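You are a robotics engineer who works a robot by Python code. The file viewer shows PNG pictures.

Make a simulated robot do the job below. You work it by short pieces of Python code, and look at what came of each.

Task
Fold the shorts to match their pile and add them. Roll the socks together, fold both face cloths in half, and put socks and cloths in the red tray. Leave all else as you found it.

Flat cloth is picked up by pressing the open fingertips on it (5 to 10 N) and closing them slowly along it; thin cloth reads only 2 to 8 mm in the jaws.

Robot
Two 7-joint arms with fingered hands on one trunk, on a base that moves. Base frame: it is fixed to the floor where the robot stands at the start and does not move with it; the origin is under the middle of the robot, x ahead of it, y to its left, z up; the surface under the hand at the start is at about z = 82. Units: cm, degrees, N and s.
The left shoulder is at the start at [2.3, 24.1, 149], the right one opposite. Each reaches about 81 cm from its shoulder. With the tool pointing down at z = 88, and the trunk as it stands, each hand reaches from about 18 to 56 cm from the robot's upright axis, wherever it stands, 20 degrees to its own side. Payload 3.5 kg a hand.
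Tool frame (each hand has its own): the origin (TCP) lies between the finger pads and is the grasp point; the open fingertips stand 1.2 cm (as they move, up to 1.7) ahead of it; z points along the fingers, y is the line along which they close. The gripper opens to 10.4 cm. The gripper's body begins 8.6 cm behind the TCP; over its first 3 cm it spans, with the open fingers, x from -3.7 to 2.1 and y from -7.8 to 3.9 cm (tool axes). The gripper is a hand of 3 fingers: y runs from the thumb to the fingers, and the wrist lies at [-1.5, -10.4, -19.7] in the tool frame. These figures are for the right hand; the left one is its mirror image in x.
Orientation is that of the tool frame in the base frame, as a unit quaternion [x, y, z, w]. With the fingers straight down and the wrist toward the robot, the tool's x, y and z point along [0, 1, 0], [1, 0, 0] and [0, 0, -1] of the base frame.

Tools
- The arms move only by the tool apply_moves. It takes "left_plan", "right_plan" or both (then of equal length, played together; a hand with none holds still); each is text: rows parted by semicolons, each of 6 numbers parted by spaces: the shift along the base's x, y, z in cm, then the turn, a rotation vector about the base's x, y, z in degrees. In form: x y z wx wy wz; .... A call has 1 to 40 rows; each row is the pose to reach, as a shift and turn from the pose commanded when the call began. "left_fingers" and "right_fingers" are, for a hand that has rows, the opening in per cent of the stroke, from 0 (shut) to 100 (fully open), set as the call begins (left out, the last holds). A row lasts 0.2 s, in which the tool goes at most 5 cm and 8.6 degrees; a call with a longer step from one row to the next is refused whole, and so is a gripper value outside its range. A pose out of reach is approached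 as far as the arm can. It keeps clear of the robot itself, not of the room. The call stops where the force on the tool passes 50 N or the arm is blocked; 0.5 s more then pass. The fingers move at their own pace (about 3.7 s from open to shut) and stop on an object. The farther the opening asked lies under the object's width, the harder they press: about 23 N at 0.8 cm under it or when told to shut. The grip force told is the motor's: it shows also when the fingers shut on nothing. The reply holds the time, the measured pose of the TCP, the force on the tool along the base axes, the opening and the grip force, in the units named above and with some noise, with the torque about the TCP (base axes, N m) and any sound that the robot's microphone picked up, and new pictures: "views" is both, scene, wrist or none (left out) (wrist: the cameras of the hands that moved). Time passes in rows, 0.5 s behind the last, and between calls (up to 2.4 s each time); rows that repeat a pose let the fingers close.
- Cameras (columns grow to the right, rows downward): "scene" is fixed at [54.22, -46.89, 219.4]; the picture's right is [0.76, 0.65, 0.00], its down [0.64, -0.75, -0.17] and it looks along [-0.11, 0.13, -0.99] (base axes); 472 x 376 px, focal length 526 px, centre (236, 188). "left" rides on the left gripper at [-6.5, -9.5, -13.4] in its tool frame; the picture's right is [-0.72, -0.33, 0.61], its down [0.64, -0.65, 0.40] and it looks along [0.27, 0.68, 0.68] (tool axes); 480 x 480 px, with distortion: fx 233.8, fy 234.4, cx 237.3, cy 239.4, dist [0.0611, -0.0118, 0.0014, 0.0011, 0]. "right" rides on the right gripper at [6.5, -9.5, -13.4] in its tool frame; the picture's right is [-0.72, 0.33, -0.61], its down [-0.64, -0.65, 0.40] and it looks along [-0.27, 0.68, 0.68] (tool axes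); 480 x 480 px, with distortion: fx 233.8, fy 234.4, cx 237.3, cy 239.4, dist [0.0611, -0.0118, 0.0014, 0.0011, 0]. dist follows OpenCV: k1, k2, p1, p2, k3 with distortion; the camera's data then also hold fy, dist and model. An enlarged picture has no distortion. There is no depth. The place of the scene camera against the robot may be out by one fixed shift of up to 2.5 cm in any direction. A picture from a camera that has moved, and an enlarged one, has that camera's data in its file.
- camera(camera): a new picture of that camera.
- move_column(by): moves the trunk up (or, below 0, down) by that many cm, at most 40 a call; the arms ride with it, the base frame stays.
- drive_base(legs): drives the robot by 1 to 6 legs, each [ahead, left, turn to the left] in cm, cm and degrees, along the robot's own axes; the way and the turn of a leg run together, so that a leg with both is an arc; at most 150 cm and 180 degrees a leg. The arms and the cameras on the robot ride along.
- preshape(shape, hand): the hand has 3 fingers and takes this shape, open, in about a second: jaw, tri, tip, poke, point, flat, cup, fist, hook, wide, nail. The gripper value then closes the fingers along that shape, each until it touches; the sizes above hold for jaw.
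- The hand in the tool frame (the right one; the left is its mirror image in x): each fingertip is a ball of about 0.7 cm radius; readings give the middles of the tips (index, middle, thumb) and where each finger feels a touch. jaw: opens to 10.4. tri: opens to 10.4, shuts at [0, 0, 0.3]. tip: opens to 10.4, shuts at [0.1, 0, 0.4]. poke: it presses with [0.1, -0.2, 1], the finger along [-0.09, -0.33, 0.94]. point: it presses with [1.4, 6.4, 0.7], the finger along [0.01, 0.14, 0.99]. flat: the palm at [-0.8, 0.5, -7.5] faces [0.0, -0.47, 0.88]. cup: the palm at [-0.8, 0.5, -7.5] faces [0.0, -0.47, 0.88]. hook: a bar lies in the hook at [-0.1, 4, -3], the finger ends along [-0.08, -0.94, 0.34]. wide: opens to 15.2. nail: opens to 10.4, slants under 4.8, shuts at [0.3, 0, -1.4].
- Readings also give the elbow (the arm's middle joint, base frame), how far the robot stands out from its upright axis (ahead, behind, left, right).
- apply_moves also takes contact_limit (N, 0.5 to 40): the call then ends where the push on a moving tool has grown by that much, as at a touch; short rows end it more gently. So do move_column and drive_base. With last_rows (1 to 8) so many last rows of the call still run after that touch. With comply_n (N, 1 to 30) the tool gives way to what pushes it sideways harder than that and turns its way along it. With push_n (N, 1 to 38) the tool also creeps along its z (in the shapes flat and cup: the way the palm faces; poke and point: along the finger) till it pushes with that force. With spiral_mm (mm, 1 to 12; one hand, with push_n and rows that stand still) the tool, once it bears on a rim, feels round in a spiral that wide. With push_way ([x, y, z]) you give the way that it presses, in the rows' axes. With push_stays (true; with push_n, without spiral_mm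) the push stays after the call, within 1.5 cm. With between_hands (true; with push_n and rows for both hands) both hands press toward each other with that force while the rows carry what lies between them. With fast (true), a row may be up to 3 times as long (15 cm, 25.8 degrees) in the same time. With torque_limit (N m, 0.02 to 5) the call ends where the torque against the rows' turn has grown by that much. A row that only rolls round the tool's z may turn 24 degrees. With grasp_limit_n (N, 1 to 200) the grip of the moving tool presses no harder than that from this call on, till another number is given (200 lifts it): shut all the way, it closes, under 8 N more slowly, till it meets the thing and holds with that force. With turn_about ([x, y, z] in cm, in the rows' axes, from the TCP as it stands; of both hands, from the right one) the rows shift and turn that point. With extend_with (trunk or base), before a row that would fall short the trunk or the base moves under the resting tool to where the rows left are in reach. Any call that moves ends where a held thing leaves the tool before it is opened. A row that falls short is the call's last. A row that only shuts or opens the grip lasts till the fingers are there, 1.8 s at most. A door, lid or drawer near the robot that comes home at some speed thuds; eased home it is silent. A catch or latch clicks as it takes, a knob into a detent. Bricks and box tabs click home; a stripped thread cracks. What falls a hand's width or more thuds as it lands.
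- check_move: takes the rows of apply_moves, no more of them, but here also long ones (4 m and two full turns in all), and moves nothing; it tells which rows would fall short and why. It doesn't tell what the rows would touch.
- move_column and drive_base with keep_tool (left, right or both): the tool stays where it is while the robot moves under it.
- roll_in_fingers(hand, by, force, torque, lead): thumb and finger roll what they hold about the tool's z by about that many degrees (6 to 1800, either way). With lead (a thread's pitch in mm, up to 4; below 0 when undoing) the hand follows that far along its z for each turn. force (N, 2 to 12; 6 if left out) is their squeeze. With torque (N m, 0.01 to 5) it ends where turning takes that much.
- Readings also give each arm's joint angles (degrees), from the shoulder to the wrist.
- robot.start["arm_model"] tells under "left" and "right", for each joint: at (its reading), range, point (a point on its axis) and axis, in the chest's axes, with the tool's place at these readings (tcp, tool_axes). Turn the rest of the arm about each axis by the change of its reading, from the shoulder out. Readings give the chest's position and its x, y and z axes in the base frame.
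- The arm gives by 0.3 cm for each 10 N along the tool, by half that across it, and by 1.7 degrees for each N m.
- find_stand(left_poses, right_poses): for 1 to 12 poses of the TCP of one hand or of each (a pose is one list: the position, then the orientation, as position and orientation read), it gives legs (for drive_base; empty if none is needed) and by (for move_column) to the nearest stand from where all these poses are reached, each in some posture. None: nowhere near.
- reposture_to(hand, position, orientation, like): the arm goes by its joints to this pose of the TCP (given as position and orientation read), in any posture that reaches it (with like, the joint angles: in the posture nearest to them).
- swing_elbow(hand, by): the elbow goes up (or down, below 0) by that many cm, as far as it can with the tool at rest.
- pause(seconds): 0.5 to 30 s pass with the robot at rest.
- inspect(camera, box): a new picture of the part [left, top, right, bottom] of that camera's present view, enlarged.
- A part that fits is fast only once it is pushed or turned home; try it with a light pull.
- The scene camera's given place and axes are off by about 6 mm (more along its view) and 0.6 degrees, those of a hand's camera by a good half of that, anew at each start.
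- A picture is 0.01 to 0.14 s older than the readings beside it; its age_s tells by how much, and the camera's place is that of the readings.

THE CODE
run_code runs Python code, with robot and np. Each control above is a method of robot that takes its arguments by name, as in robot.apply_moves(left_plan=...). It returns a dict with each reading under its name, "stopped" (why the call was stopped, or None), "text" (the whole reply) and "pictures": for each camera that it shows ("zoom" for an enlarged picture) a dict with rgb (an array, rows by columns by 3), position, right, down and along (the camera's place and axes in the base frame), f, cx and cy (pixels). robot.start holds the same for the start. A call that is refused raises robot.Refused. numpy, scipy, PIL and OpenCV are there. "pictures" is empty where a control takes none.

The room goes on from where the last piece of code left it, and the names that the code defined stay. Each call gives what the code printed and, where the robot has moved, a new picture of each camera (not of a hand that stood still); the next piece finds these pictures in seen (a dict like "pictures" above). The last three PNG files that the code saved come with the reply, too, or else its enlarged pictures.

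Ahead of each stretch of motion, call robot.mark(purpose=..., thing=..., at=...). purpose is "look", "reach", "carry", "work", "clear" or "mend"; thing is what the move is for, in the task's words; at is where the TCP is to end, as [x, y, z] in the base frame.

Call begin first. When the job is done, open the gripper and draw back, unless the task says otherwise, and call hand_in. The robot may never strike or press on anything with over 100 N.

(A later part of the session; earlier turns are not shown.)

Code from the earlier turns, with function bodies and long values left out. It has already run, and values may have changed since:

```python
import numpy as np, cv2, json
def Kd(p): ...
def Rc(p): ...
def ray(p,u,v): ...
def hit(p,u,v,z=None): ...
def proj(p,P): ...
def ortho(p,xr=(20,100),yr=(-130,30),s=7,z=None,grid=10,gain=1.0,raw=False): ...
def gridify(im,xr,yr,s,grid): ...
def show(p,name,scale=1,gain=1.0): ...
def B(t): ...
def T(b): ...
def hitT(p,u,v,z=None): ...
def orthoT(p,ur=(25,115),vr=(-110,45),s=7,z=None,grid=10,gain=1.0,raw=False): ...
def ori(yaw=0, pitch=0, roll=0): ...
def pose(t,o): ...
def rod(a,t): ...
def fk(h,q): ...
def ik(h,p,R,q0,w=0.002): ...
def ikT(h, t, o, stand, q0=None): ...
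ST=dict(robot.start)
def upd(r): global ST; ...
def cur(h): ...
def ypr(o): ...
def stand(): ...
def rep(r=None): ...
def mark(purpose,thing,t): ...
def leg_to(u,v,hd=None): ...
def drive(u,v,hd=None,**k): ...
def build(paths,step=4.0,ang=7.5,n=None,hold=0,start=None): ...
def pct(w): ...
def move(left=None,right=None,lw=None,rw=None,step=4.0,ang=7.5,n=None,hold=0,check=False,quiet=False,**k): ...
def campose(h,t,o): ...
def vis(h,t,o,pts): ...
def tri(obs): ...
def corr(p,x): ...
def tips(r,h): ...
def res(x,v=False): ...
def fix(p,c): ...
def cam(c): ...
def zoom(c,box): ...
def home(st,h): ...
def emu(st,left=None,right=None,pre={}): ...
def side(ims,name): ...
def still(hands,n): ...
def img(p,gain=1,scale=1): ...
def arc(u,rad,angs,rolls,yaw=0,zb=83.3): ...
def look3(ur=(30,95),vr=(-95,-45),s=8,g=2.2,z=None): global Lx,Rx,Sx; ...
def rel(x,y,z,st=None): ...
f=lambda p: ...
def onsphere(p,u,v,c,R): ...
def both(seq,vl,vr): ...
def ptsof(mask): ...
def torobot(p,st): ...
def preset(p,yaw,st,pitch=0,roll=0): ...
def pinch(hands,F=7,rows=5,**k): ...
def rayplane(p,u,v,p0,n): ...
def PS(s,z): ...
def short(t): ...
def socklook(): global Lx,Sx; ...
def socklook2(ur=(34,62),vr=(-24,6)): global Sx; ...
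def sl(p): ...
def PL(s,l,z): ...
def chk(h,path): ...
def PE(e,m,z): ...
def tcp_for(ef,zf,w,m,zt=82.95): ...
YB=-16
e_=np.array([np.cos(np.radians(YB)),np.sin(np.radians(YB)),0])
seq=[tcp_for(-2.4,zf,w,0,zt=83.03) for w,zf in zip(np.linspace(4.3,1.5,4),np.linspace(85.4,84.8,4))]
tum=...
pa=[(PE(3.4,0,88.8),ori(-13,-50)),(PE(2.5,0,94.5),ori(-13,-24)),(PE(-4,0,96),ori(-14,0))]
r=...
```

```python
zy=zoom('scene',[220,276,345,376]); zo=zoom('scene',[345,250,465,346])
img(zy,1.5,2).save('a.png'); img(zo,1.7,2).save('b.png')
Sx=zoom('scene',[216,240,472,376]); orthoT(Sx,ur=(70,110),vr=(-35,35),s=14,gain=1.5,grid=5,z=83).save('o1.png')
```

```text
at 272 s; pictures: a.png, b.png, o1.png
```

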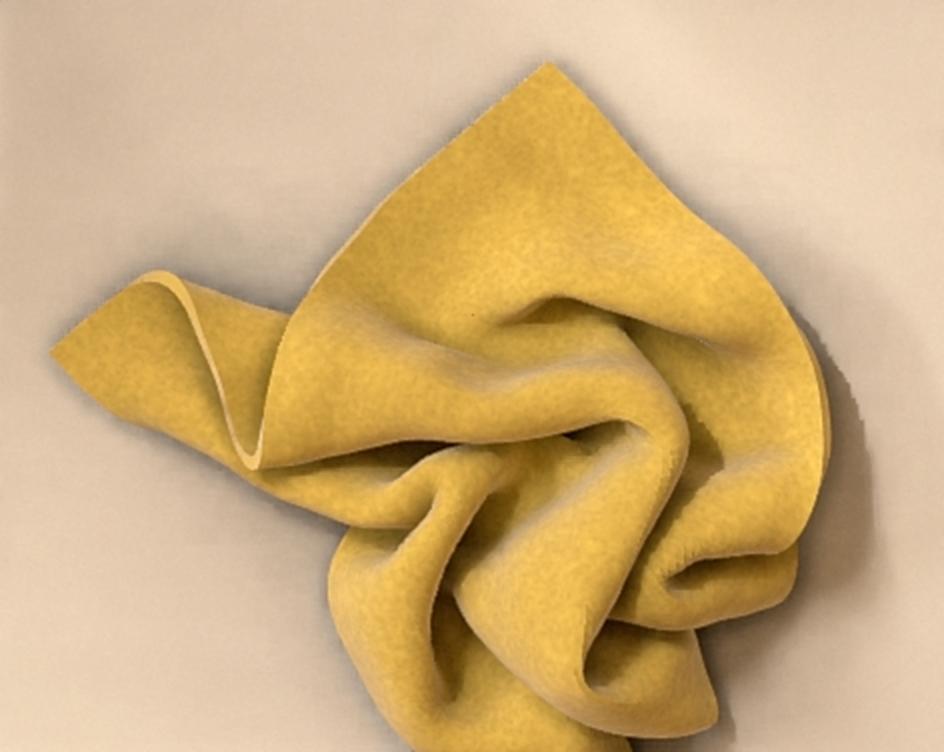

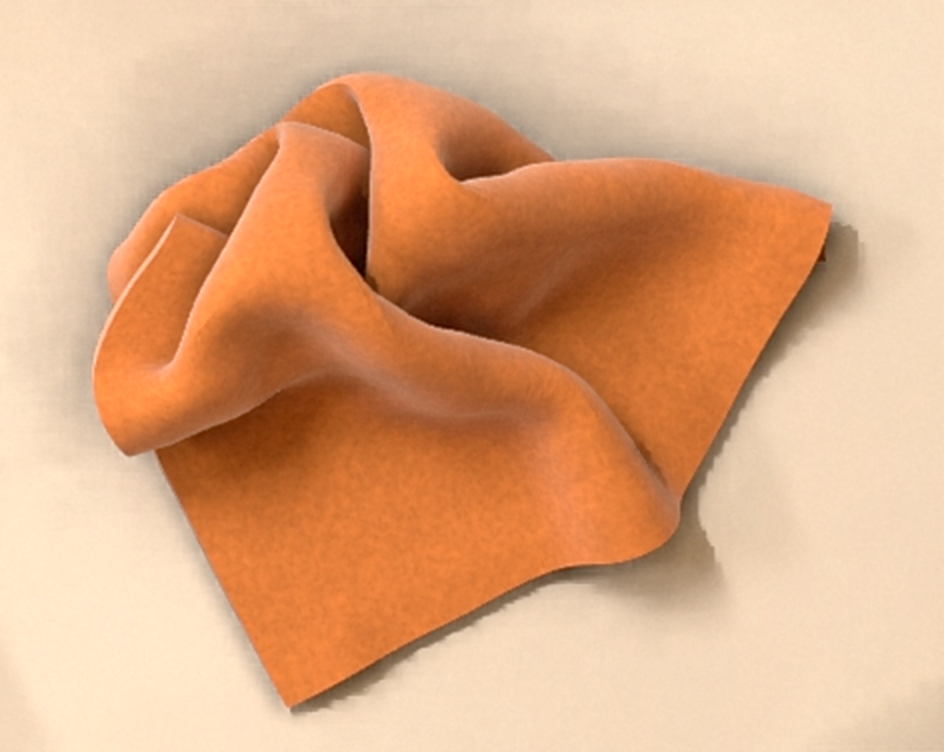

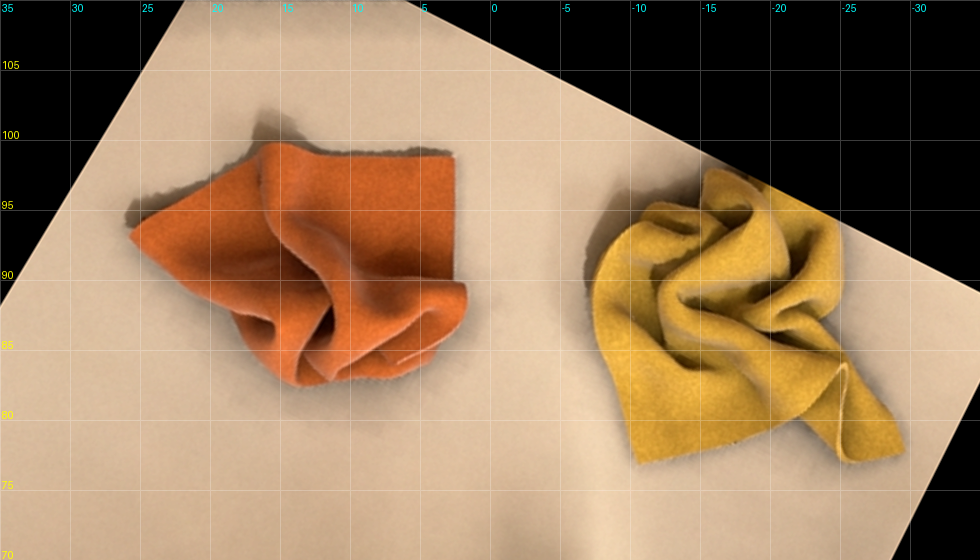

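```python
st=(14,-21,0)
La=[preset([74,-9.5,96],-32,st)]; Ra=[preset([74,-31,96],48,st)]
La=[((cur('left')[0]+La[0][0])/2+[0,0,1],ori(-22))]+La; Ra=[([66,-62,99],ori(15))]+Ra
r=move(left=La,right=Ra,check=True)
if 'every' in r['text']:
    mark('reach','yellow face cloth',[74,-9.5,96])
    r=move(left=La,right=Ra,lw=2.8,rw=2.4)
    e=torobot(T(ST['left_elbow']),stand()); print('elbow v',e[1]+st[1])
    if e[1]+st[1]<29:
        r=drive(*st)
        Lx=cam('left');Rx=cam('right');Sx=zoom('scene',[200,150,472,376])
        side([orthoT(p,ur=(70,100),vr=(-35,-3),s=13,gain=g_,grid=5,z=82.6) for p,g_ in((Sx,1.5),(Lx,2),(Rx,2))],'o1.png')
        side([img(Lx,2,1.3),img(Rx,2,1.3)],'a.png'); img(zoom('scene',[215,165,295,229]),2.2,1.5).save('b.png')
```

```text
rows 10 every row is in reach
left fingertips at the last pose, as now bent (base frame): [[57.7, -52.1, 95.6], [59.0, -51.1, 95.6], [54.7, -47.5, 95.7]]
right fingertips at the last pose, as now bent (base frame): [[51.5, -68.1, 95.6], [52.3, -69.6, 95.6], [46.8, -71.3, 95.7]]
stopped: None t 274.1 {"left joints allow a turn about the tool's z of": [60.0, -120.0], "right joints allow a turn about the tool's z of": [130.0, -50.0]}
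l [ 71.18 -24.03  96.01] ypr [-28.4  -0.4  -0.4] F [-0.5 -0.  -0.1] w 2.74 g 0.0 elb [ 42.   1. 118.] q [88, 33, -90, 84, 70, -51, 24]
r [ 72.48 -45.47  96.03] ypr [51.6  0.1  0.2] F [ 0.8  0.1 -0.4] w 2.31 g 0.0 elb [ 46. -73. 113.] q [74, 27, -64, 76, 71, -62, -6]
stand [ 12.  -39.2   3.5 122.5]
elbow v 16.916951910171683
leg [2.56, 18.13, -3.5]
stopped: None t 275.9 {}
l [74.04 -9.49 95.96] ypr [-31.7  -0.3  -0.3] F [ 0.  -0.1 -0.3] w 2.74 g 0.0 elb [ 46.  17. 118.] q [88, 33, -90, 84, 70, -51, 24]
r [ 74.09 -31.    96.  ] ypr [48.2  0.1  0.3] F [-0.1 -0.1 -0.4] w 2.31 g 0.0 elb [ 46. -57. 113.] q [74, 27, -64, 76, 70, -62, -6]
stand [ 1.360e+01 -2.090e+01 -1.000e-01  1.225e+02]
at 276 s; pictures: scene, right, left, o1.png, a.png, b.png
```

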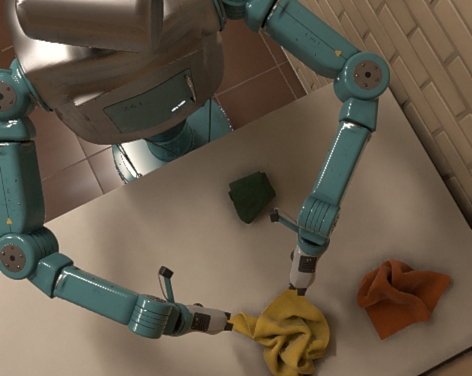

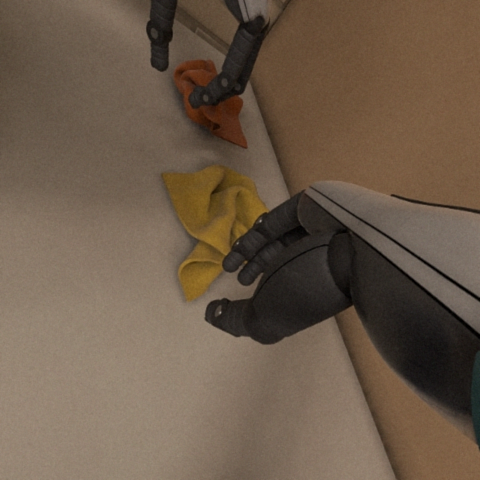

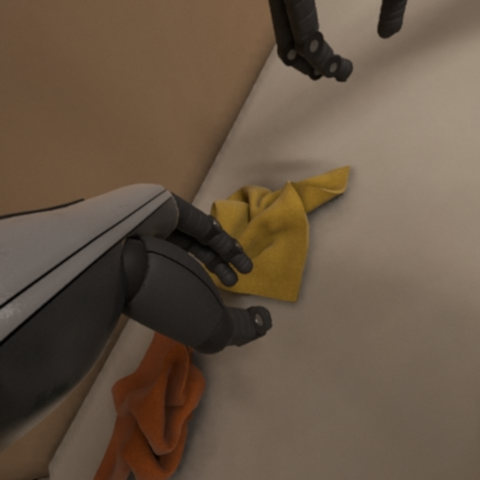

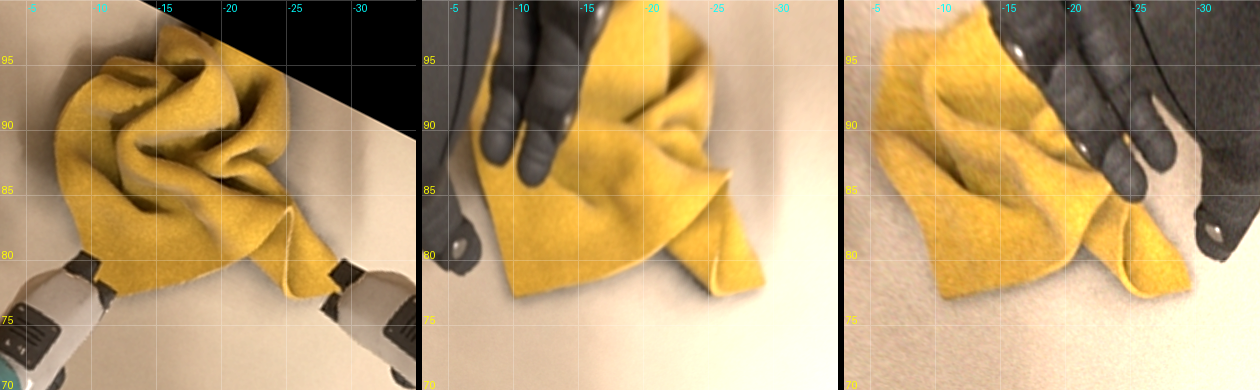

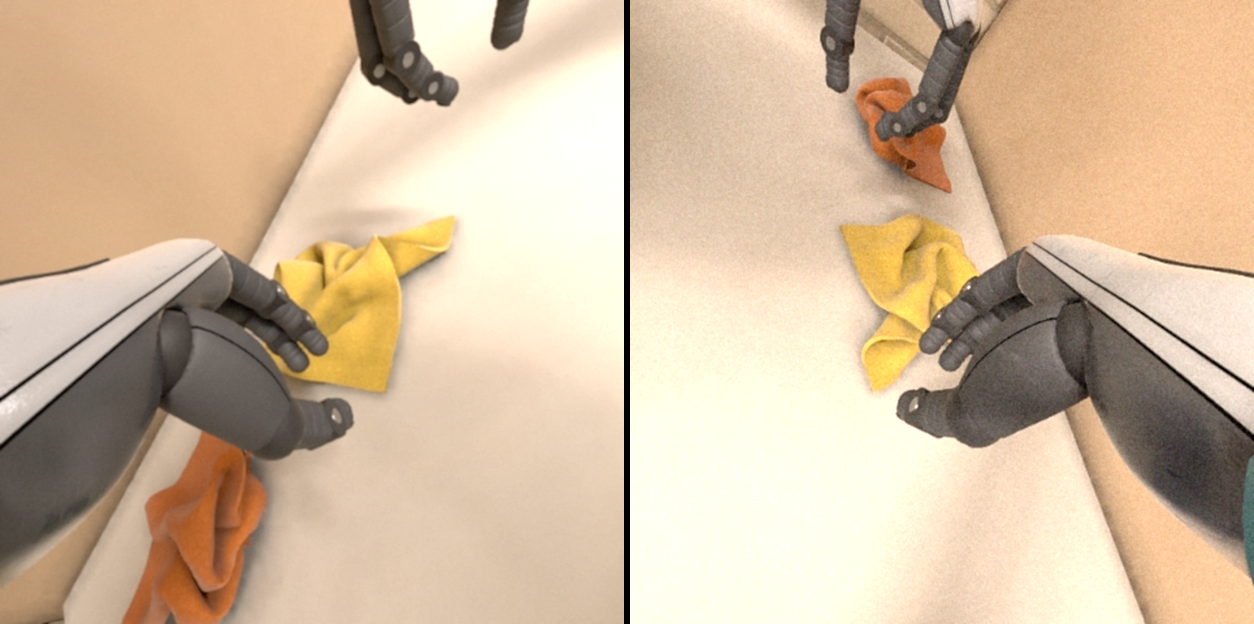

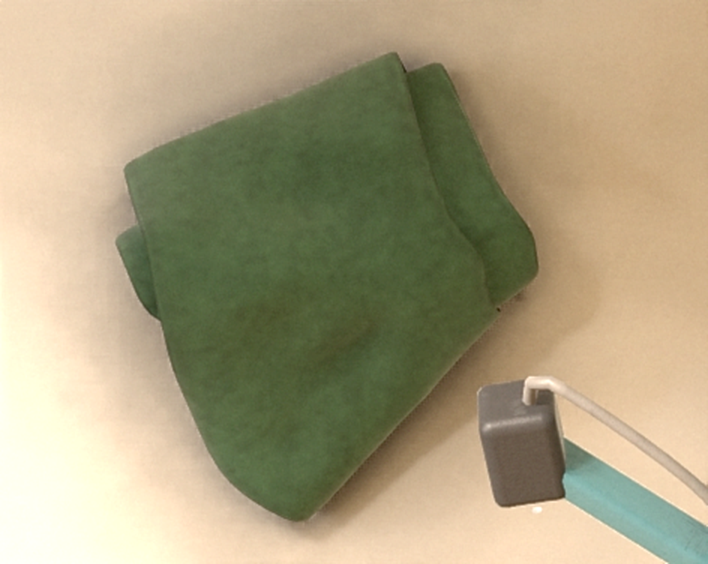

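```python
La=[([79,-11.6,88],ori(-36)),([80.0,-12.1,84.2],ori(-38))]; Ra=[([78.8,-28.2,88],ori(40)),([79.7,-27.2,84.2],ori(37))]
r=move(left=La,right=Ra,step=2.5,check=True)
if 'every' in r['text']:
    mark('reach','yellow face cloth',[80,-12.1,83.4])
    r=move(left=La,right=Ra,step=2.5,quiet=True)
    r=upd(robot.apply_moves(**still(['left','right'],4),push_n=6.5)); rep(r)
    a0=zoom('left',[170,200,350,380]);b0=zoom('right',[125,200,305,380])
    r=upd(robot.apply_moves(**still(['left','right'],3),push_n=6.5,left_fingers=0,right_fingers=0)); rep(r)
    a1=zoom('left',[170,200,350,380]);b1=zoom('right',[125,200,305,380])
    side([img(a0,2),img(b0,2)],'a.png');side([img(a1,2),img(b1,2)],'b.png'); print(ST['left_fingertips'],ST['right_fingertips'])
```

```text
rows 6 every row is in reach
left fingertips at the last pose, as now bent (base frame): [[69.6, -44.2, 83.8], [71.1, -43.4, 83.8], [68.0, -40.2, 83.9]]
right fingertips at the last pose, as now bent (base frame): [[64.7, -54.8, 83.8], [65.1, -56.5, 83.8], [61.1, -56.4, 83.9]]
stopped: None t 279.6 {'left_mean force': [-0.06, 0.23, 1.64], 'right_mean force': [0.61, -0.84, 2.06], "left joints allow a turn about the tool's z of": [0.0, 0.0], "right joints allow a turn about the tool's z of": [60.0, 0.0]}
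l [ 80.08 -12.18  83.51] ypr [-37.8   0.1  -0.1] F [-0.3  0.6  4.1] w 2.74 g 0.1 elb [ 48.   5. 111.] q [74, 10, -83, 37, 85, -38, -16]
r [ 79.74 -27.13  83.49] ypr [37.2  0.3 -0. ] F [ 1.2 -1.   4.8] w 2.34 g 0.1 elb [ 47. -45. 110.] q [69, 5, -65, 36, 64, -44, -13]
stand [ 1.360e+01 -2.090e+01 -1.000e-01  1.225e+02]
stopped: None t 282.0 {'left_mean force': [0.63, 0.74, 6.84], 'right_mean force': [0.91, -0.44, 5.68], "left joints allow a turn about the tool's z of": [0.0, 0.0], "right joints allow a turn about the tool's z of": [60.0, 0.0]}
l [ 80.08 -12.14  83.53] ypr [-37.8   0.1  -0.1] F [0.6 0.8 6.4] w 0.0 g 23.0 elb [ 48.   5. 111.] q [74, 10, -83, 37, 84, -39, -16]
r [ 79.75 -27.04  83.47] ypr [37.2  0.3 -0.2] F [1.2 0.3 6.6] w 0.0 g 23.2 elb [ 47. -45. 110.] q [69, 4, -65, 35, 64, -43, -14]
stand [ 1.360e+01 -2.090e+01 -1.000e-01  1.225e+02]
[[-0.62, 0.27, 0.36], [1.0, 0.34, 0.4], [0.06, -1.2, 0.4]] [[0.5, -0.01, 0.3], [-1.09, 0.59, 0.42], [-0.01, -0.68, 0.39]]
at 282 s; pictures: scene, right, left, a.png, b.png
```

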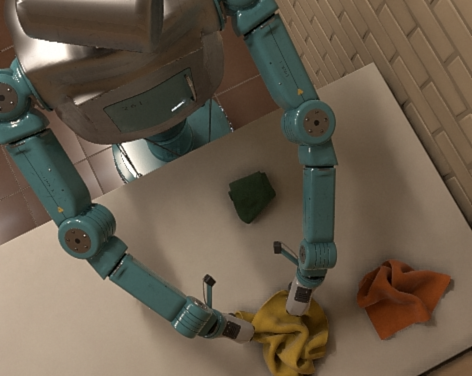

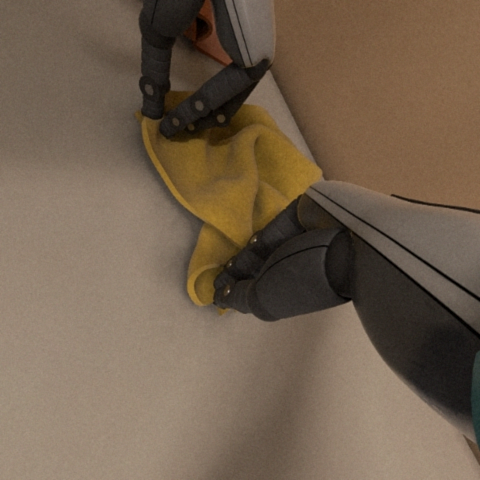

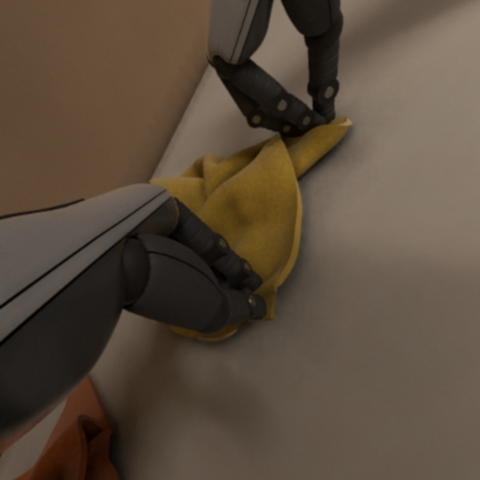

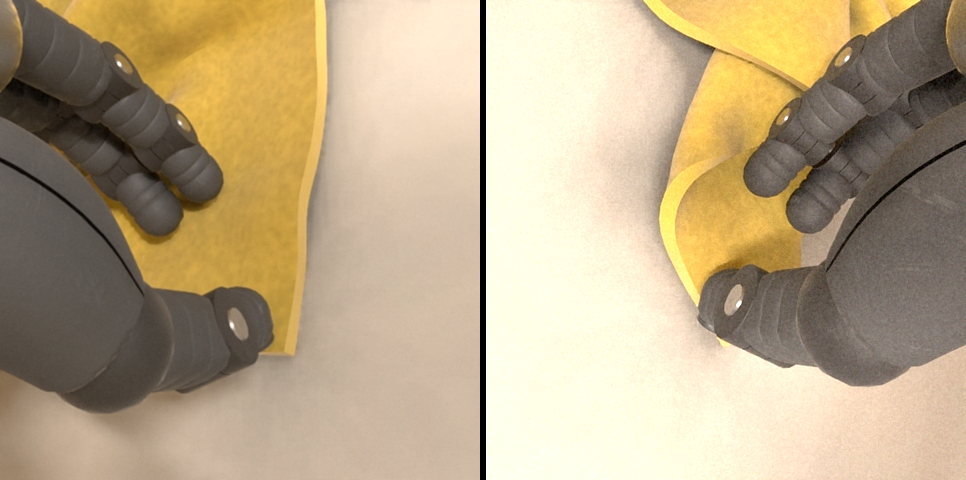

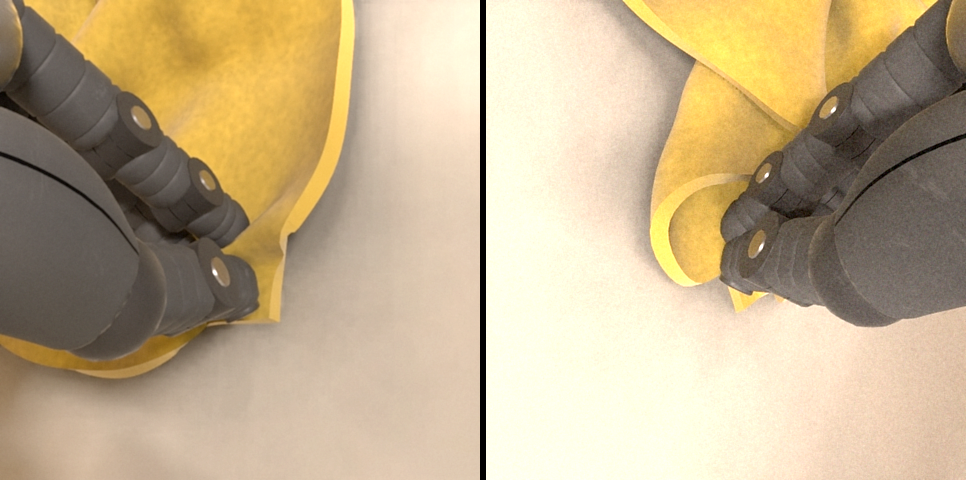

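```python
La=[([78,-11.3,88],ori(-38)),([71,-10.3,102],ori(-42)),([66,-10,115],ori(-45))]; Ra=[([77.8,-28.3,88],ori(38)),([71,-30.7,102],ori(42)),([66,-31.5,115],ori(45))]
r=move(left=La,right=Ra,step=3,check=True)
if 'every' in r['text']:
    mark('work','yellow face cloth',La[-1][0])
    r=move(left=La,right=Ra,step=3)
    Lx=cam('left');Rx=cam('right'); side([img(Lx,2,1.3),img(Rx,2,1.3)],'a.png'); img(zoom('scene',[170,190,370,376]),1.6,2).save('b.png')
```

```text
rows 12 every row is in reach
left fingertips at the last pose, as now bent (base frame): [[56.5, -35.2, 114.2], [58.0, -34.6, 114.2], [56.5, -33.6, 114.2]]
right fingertips at the last pose, as now bent (base frame): [[48.4, -54.2, 114.2], [49.6, -55.5, 114.1], [47.9, -55.0, 114.1]]
stopped: None t 285.0 {"left joints allow a turn about the tool's z of": [90.0, -160.0], "right joints allow a turn about the tool's z of": [160.0, -90.0]}
l [ 65.97 -10.04 114.61] ypr [-45.4   0.1   0.1] F [-0.1 -0.1 -0.5] w 0.0 g 23.0 elb [ 44.  20. 126.] q [104, 41, -77, 100, 89, -71, 16]
r [ 65.98 -31.65 114.53] ypr [44.5 -0.1 -0.1] F [ 0.2 -0.4 -1. ] w 0.0 g 23.4 elb [ 46. -60. 120.] q [88, 33, -54, 99, 76, -86, 16]
stand [ 1.360e+01 -2.090e+01 -1.000e-01  1.225e+02]
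at 288 s; pictures: scene, right, left, a.png, b.png
```

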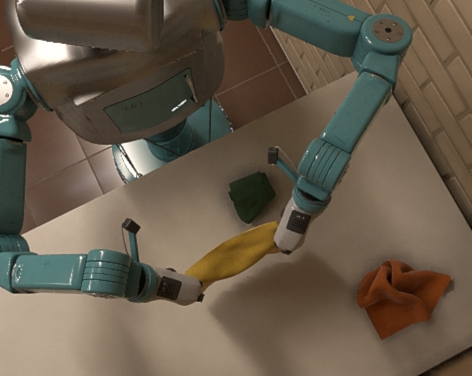

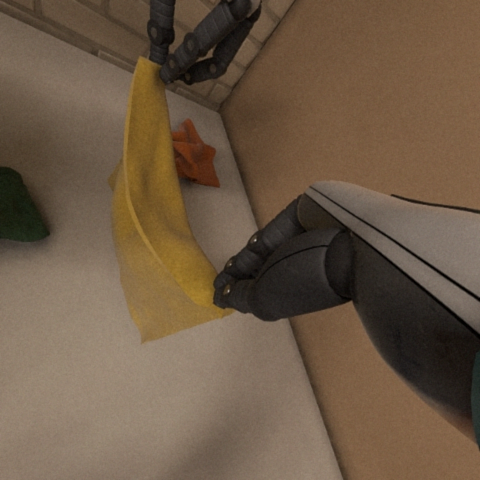

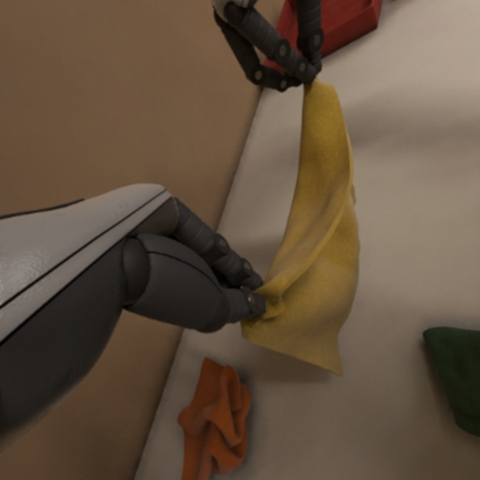

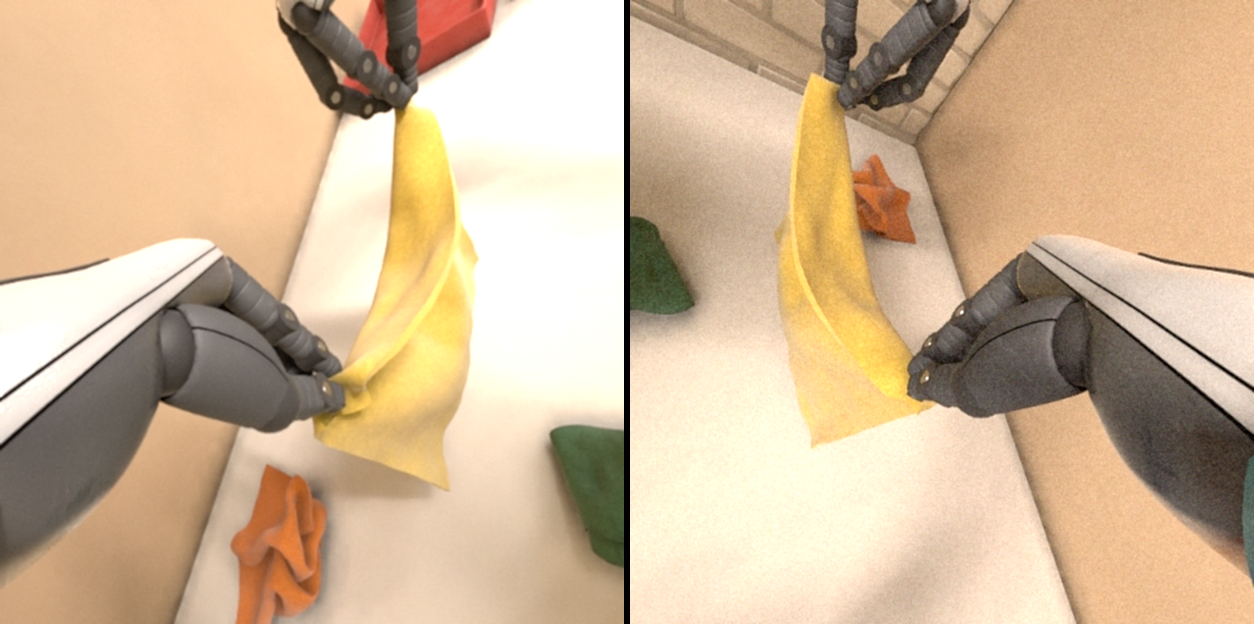

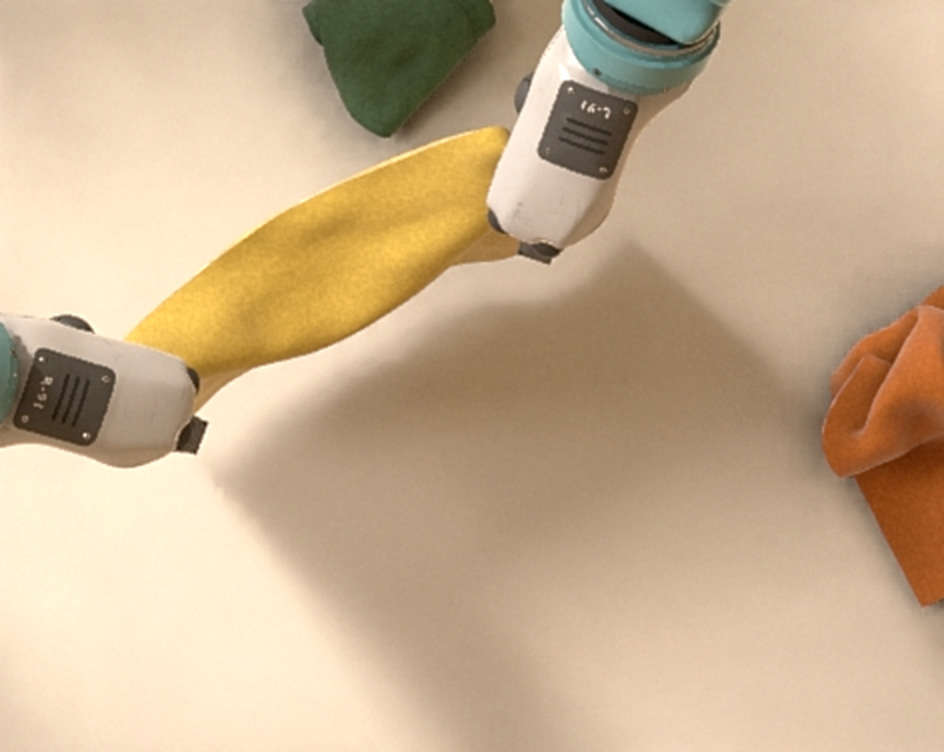

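```python
print('BL',tri([(Lx,343,376),(Rx,108,182)]),'BR',tri([(Lx,357,198),(Rx,142,342)]))
print('corner tip L',tri([(Lx,280,318),(Rx,140,57)]))
za=zoom('left',[220,60,400,400]); zb=zoom('right',[80,40,260,380]); side([img(za,2,1.6),img(zb,2,1.6)],'a.png'); print(za['rgb'].shape)
```

```text
BL (array([67.14, -4.24, 86.77]), [0.04, 0.04]) BR (array([ 68.14, -33.55,  88.25]), [0.09, 0.09])
corner tip L (array([ 63.67,  -8.47, 113.25]), [0.11, 0.11])
(480, 480, 3)
at 288 s; pictures: a.png
```

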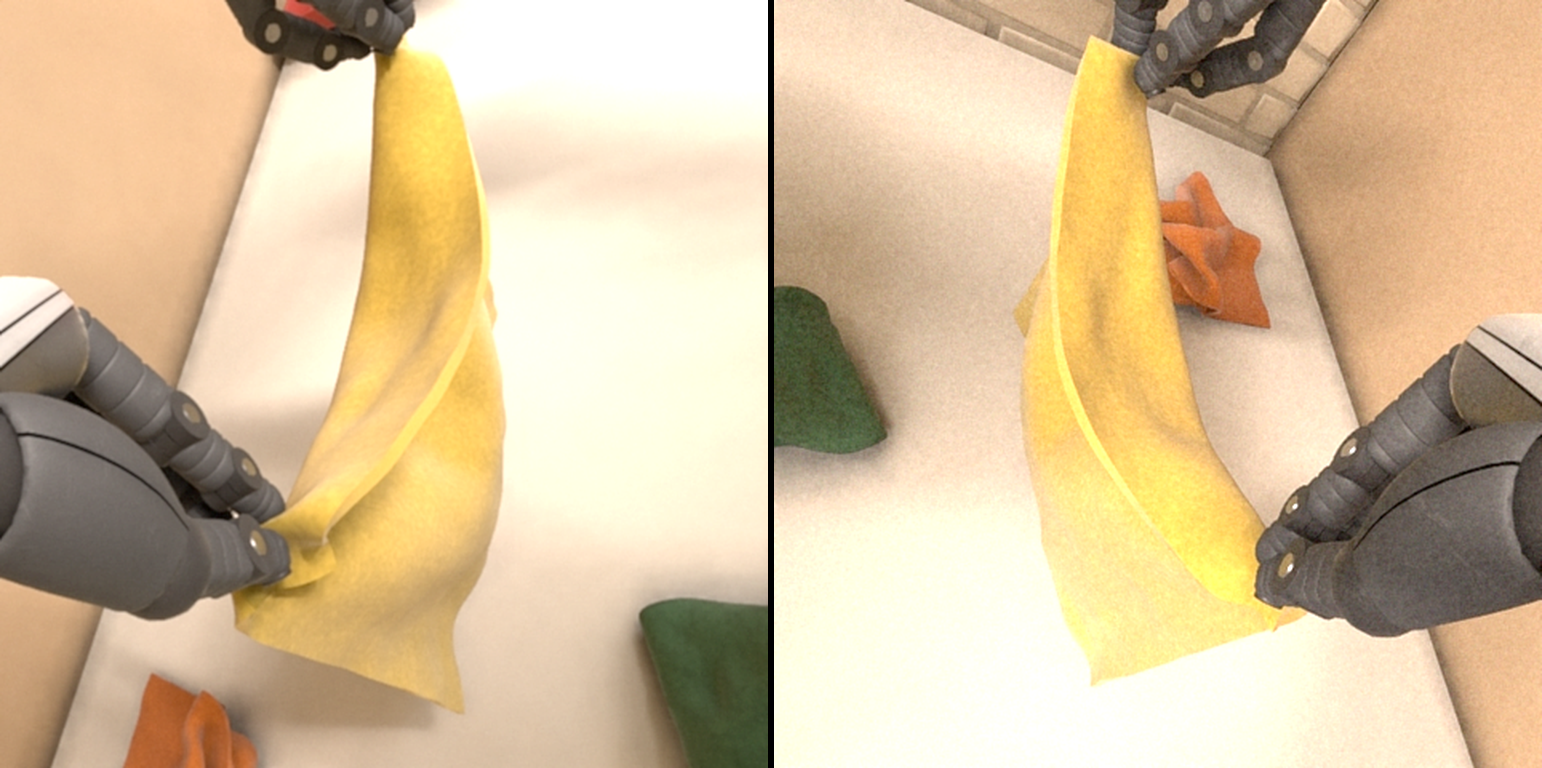

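```python
mark('carry','yellow face cloth',[57,-39,114.6])
r=drive(7,-49,0)
vc=-49.5
def lay(seq,vl,vr,dz=0,yl=-45,yr=45):
    return [([u,vl,z],ori(yl)) for u,z in seq],[([u,vr,z-dz],ori(yr)) for u,z in seq]
La,Ra=lay([(52,112.5),(52.5,110.2),(58,107.5),(66,101.7),(73.5,94.8)],vc+12.1,vc-12.1,dz=1.0)
r=move(left=La,right=Ra,step=2.2,check=True)
```

```text
leg [-6.61, -28.13, 0.1]
stopped: None t 289.9 {}
l [ 59.4  -37.7  114.63] ypr [-45.2   0.1   0.1] F [-0.1 -0.2 -0.2] w 0.0 g 23.7 elb [ 38.  -8. 126.] q [104, 41, -77, 100, 89, -71, 16]
r [ 59.47 -59.33 114.5 ] ypr [44.9 -0.2  0. ] F [ 0.2 -0.  -0.6] w 0.0 g 23.1 elb [ 40. -88. 120.] q [88, 33, -54, 99, 76, -86, 16]
stand [ 7.500e+00 -4.950e+01  1.000e-01  1.226e+02]
rows 17 every row is in reach
left fingertips at the last pose, as now bent (base frame): [[52.8, -63.4, 94.4], [54.4, -62.6, 94.5], [52.9, -61.8, 94.4]]
right fingertips at the last pose, as now bent (base frame): [[43.9, -84.7, 93.5], [45.0, -85.9, 93.4], [43.4, -85.4, 93.4]]
at 291 s; pictures: scene, right, left
```

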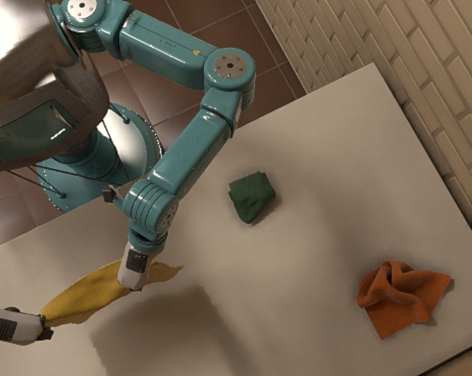

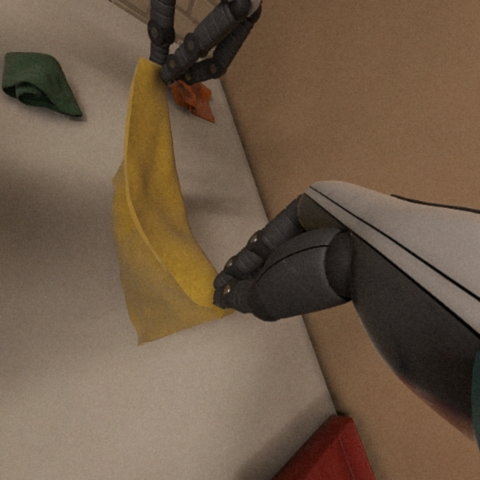

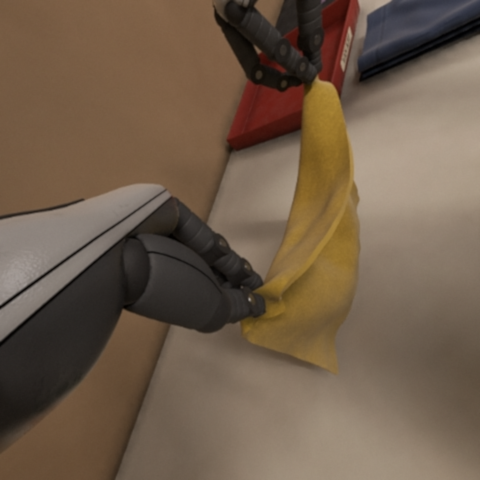

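```python
img(zoom('right',[0,40,90,130]),3.2,1.6).save('c.png')
mark('work','yellow face cloth',La[-1][0])
r=move(left=La,right=Ra,step=2.2)
def clothlook(ur,vr,s=11,g=1.8,z=82.6):
    global Lx,Rx,Sx
    Lx=cam('left');Rx=cam('right');Sx=zoom('scene',[0,150,300,376]) if vr[0]<-55 else zoom('scene',[120,150,400,376])
    side([orthoT(p,ur=ur,vr=vr,s=s,gain=g_,grid=5,z=z) for p,g_ in((Sx,g*.85),(Lx,g),(Rx,g))],'o1.png')
    side([img(Lx,g,1.3),img(Rx,g,1.3)],'a.png')
clothlook((48,85),(-70,-28))
```

```text
stopped: None t 295.6 {"left joints allow a turn about the tool's z of": [20.0, -100.0], "right joints allow a turn about the tool's z of": [100.0, -20.0]}
l [ 73.44 -37.36  94.79] ypr [-45.   -0.2  -0.1] F [-0.5 -0.4 -0.1] w 0.0 g 23.1 elb [ 42. -17. 116.] q [84, 20, -80, 51, 88, -52, -19]
r [ 73.49 -61.57  93.88] ypr [44.9 -0.2  0. ] F [ 0.4  0.2 -0.5] w 0.0 g 22.4 elb [ 41. -80. 113.] q [74, 18, -58, 52, 71, -60, -21]
stand [  7.5 -49.5   0.2 122.5]
at 296 s; pictures: scene, right, left, c.png, o1.png, a.png
```

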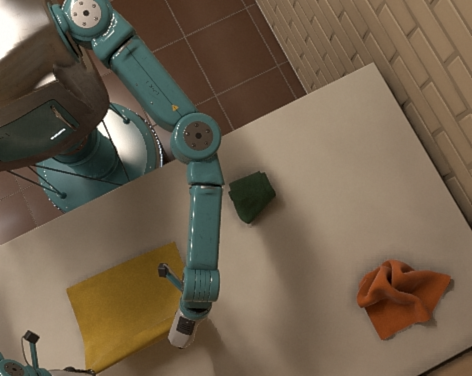

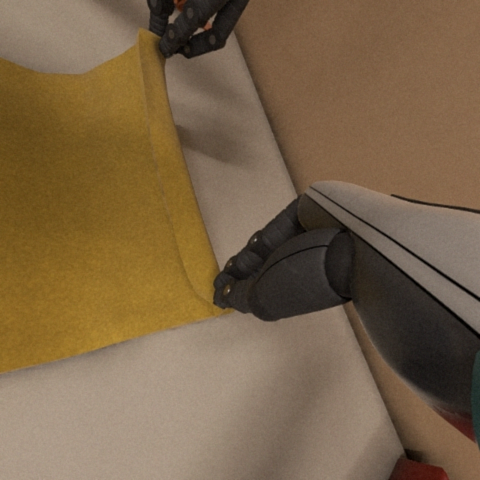

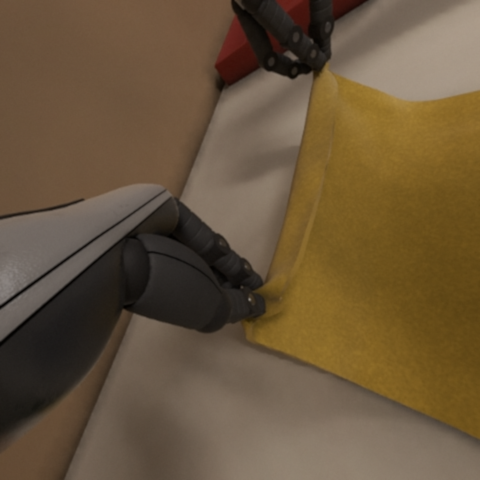

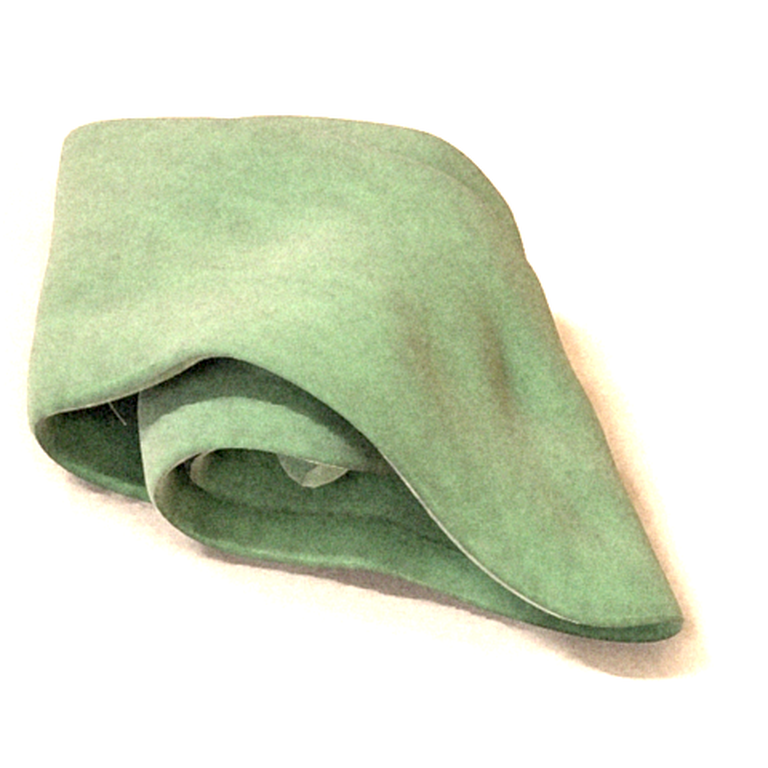

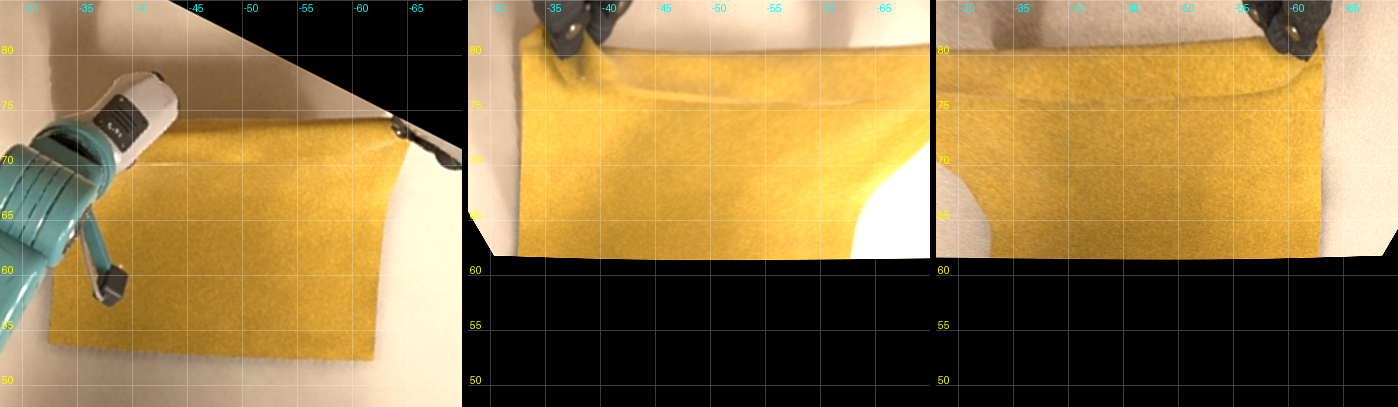

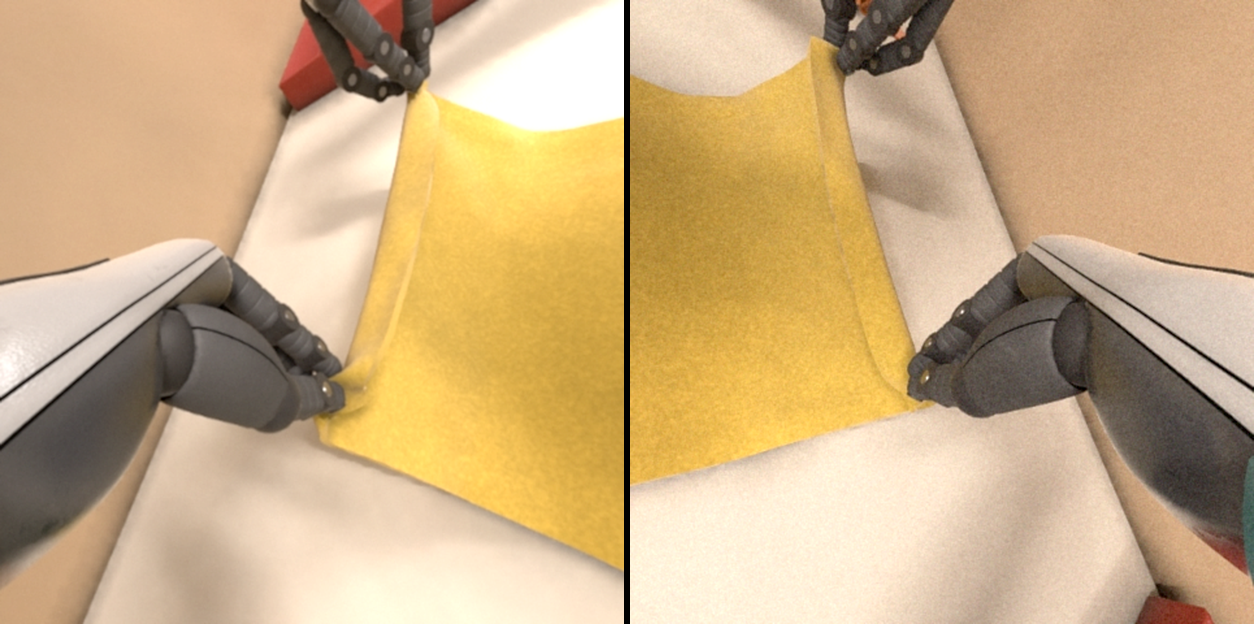

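```python
rep()
```

```text
l [ 73.44 -37.36  94.79] ypr [-45.   -0.2  -0.1] F [-0.5 -0.4 -0.1] w 0.0 g 23.1 elb [ 42. -17. 116.] q [84, 20, -80, 51, 88, -52, -19]
r [ 73.49 -61.57  93.88] ypr [44.9 -0.2  0. ] F [ 0.4  0.2 -0.5] w 0.0 g 22.4 elb [ 41. -80. 113.] q [74, 18, -58, 52, 71, -60, -21]
stand [  7.5 -49.5   0.2 122.5]
at 296 s; pictures: none, as the robot has not moved
```

```python
clothlook((40,95),(-75,-20),s=10)
side([img(Sx,1.5,1.0),img(cam('scene'),1.5,2)],'b.png')
```

```text
at 296 s; pictures: o1.png, a.png, b.png
```

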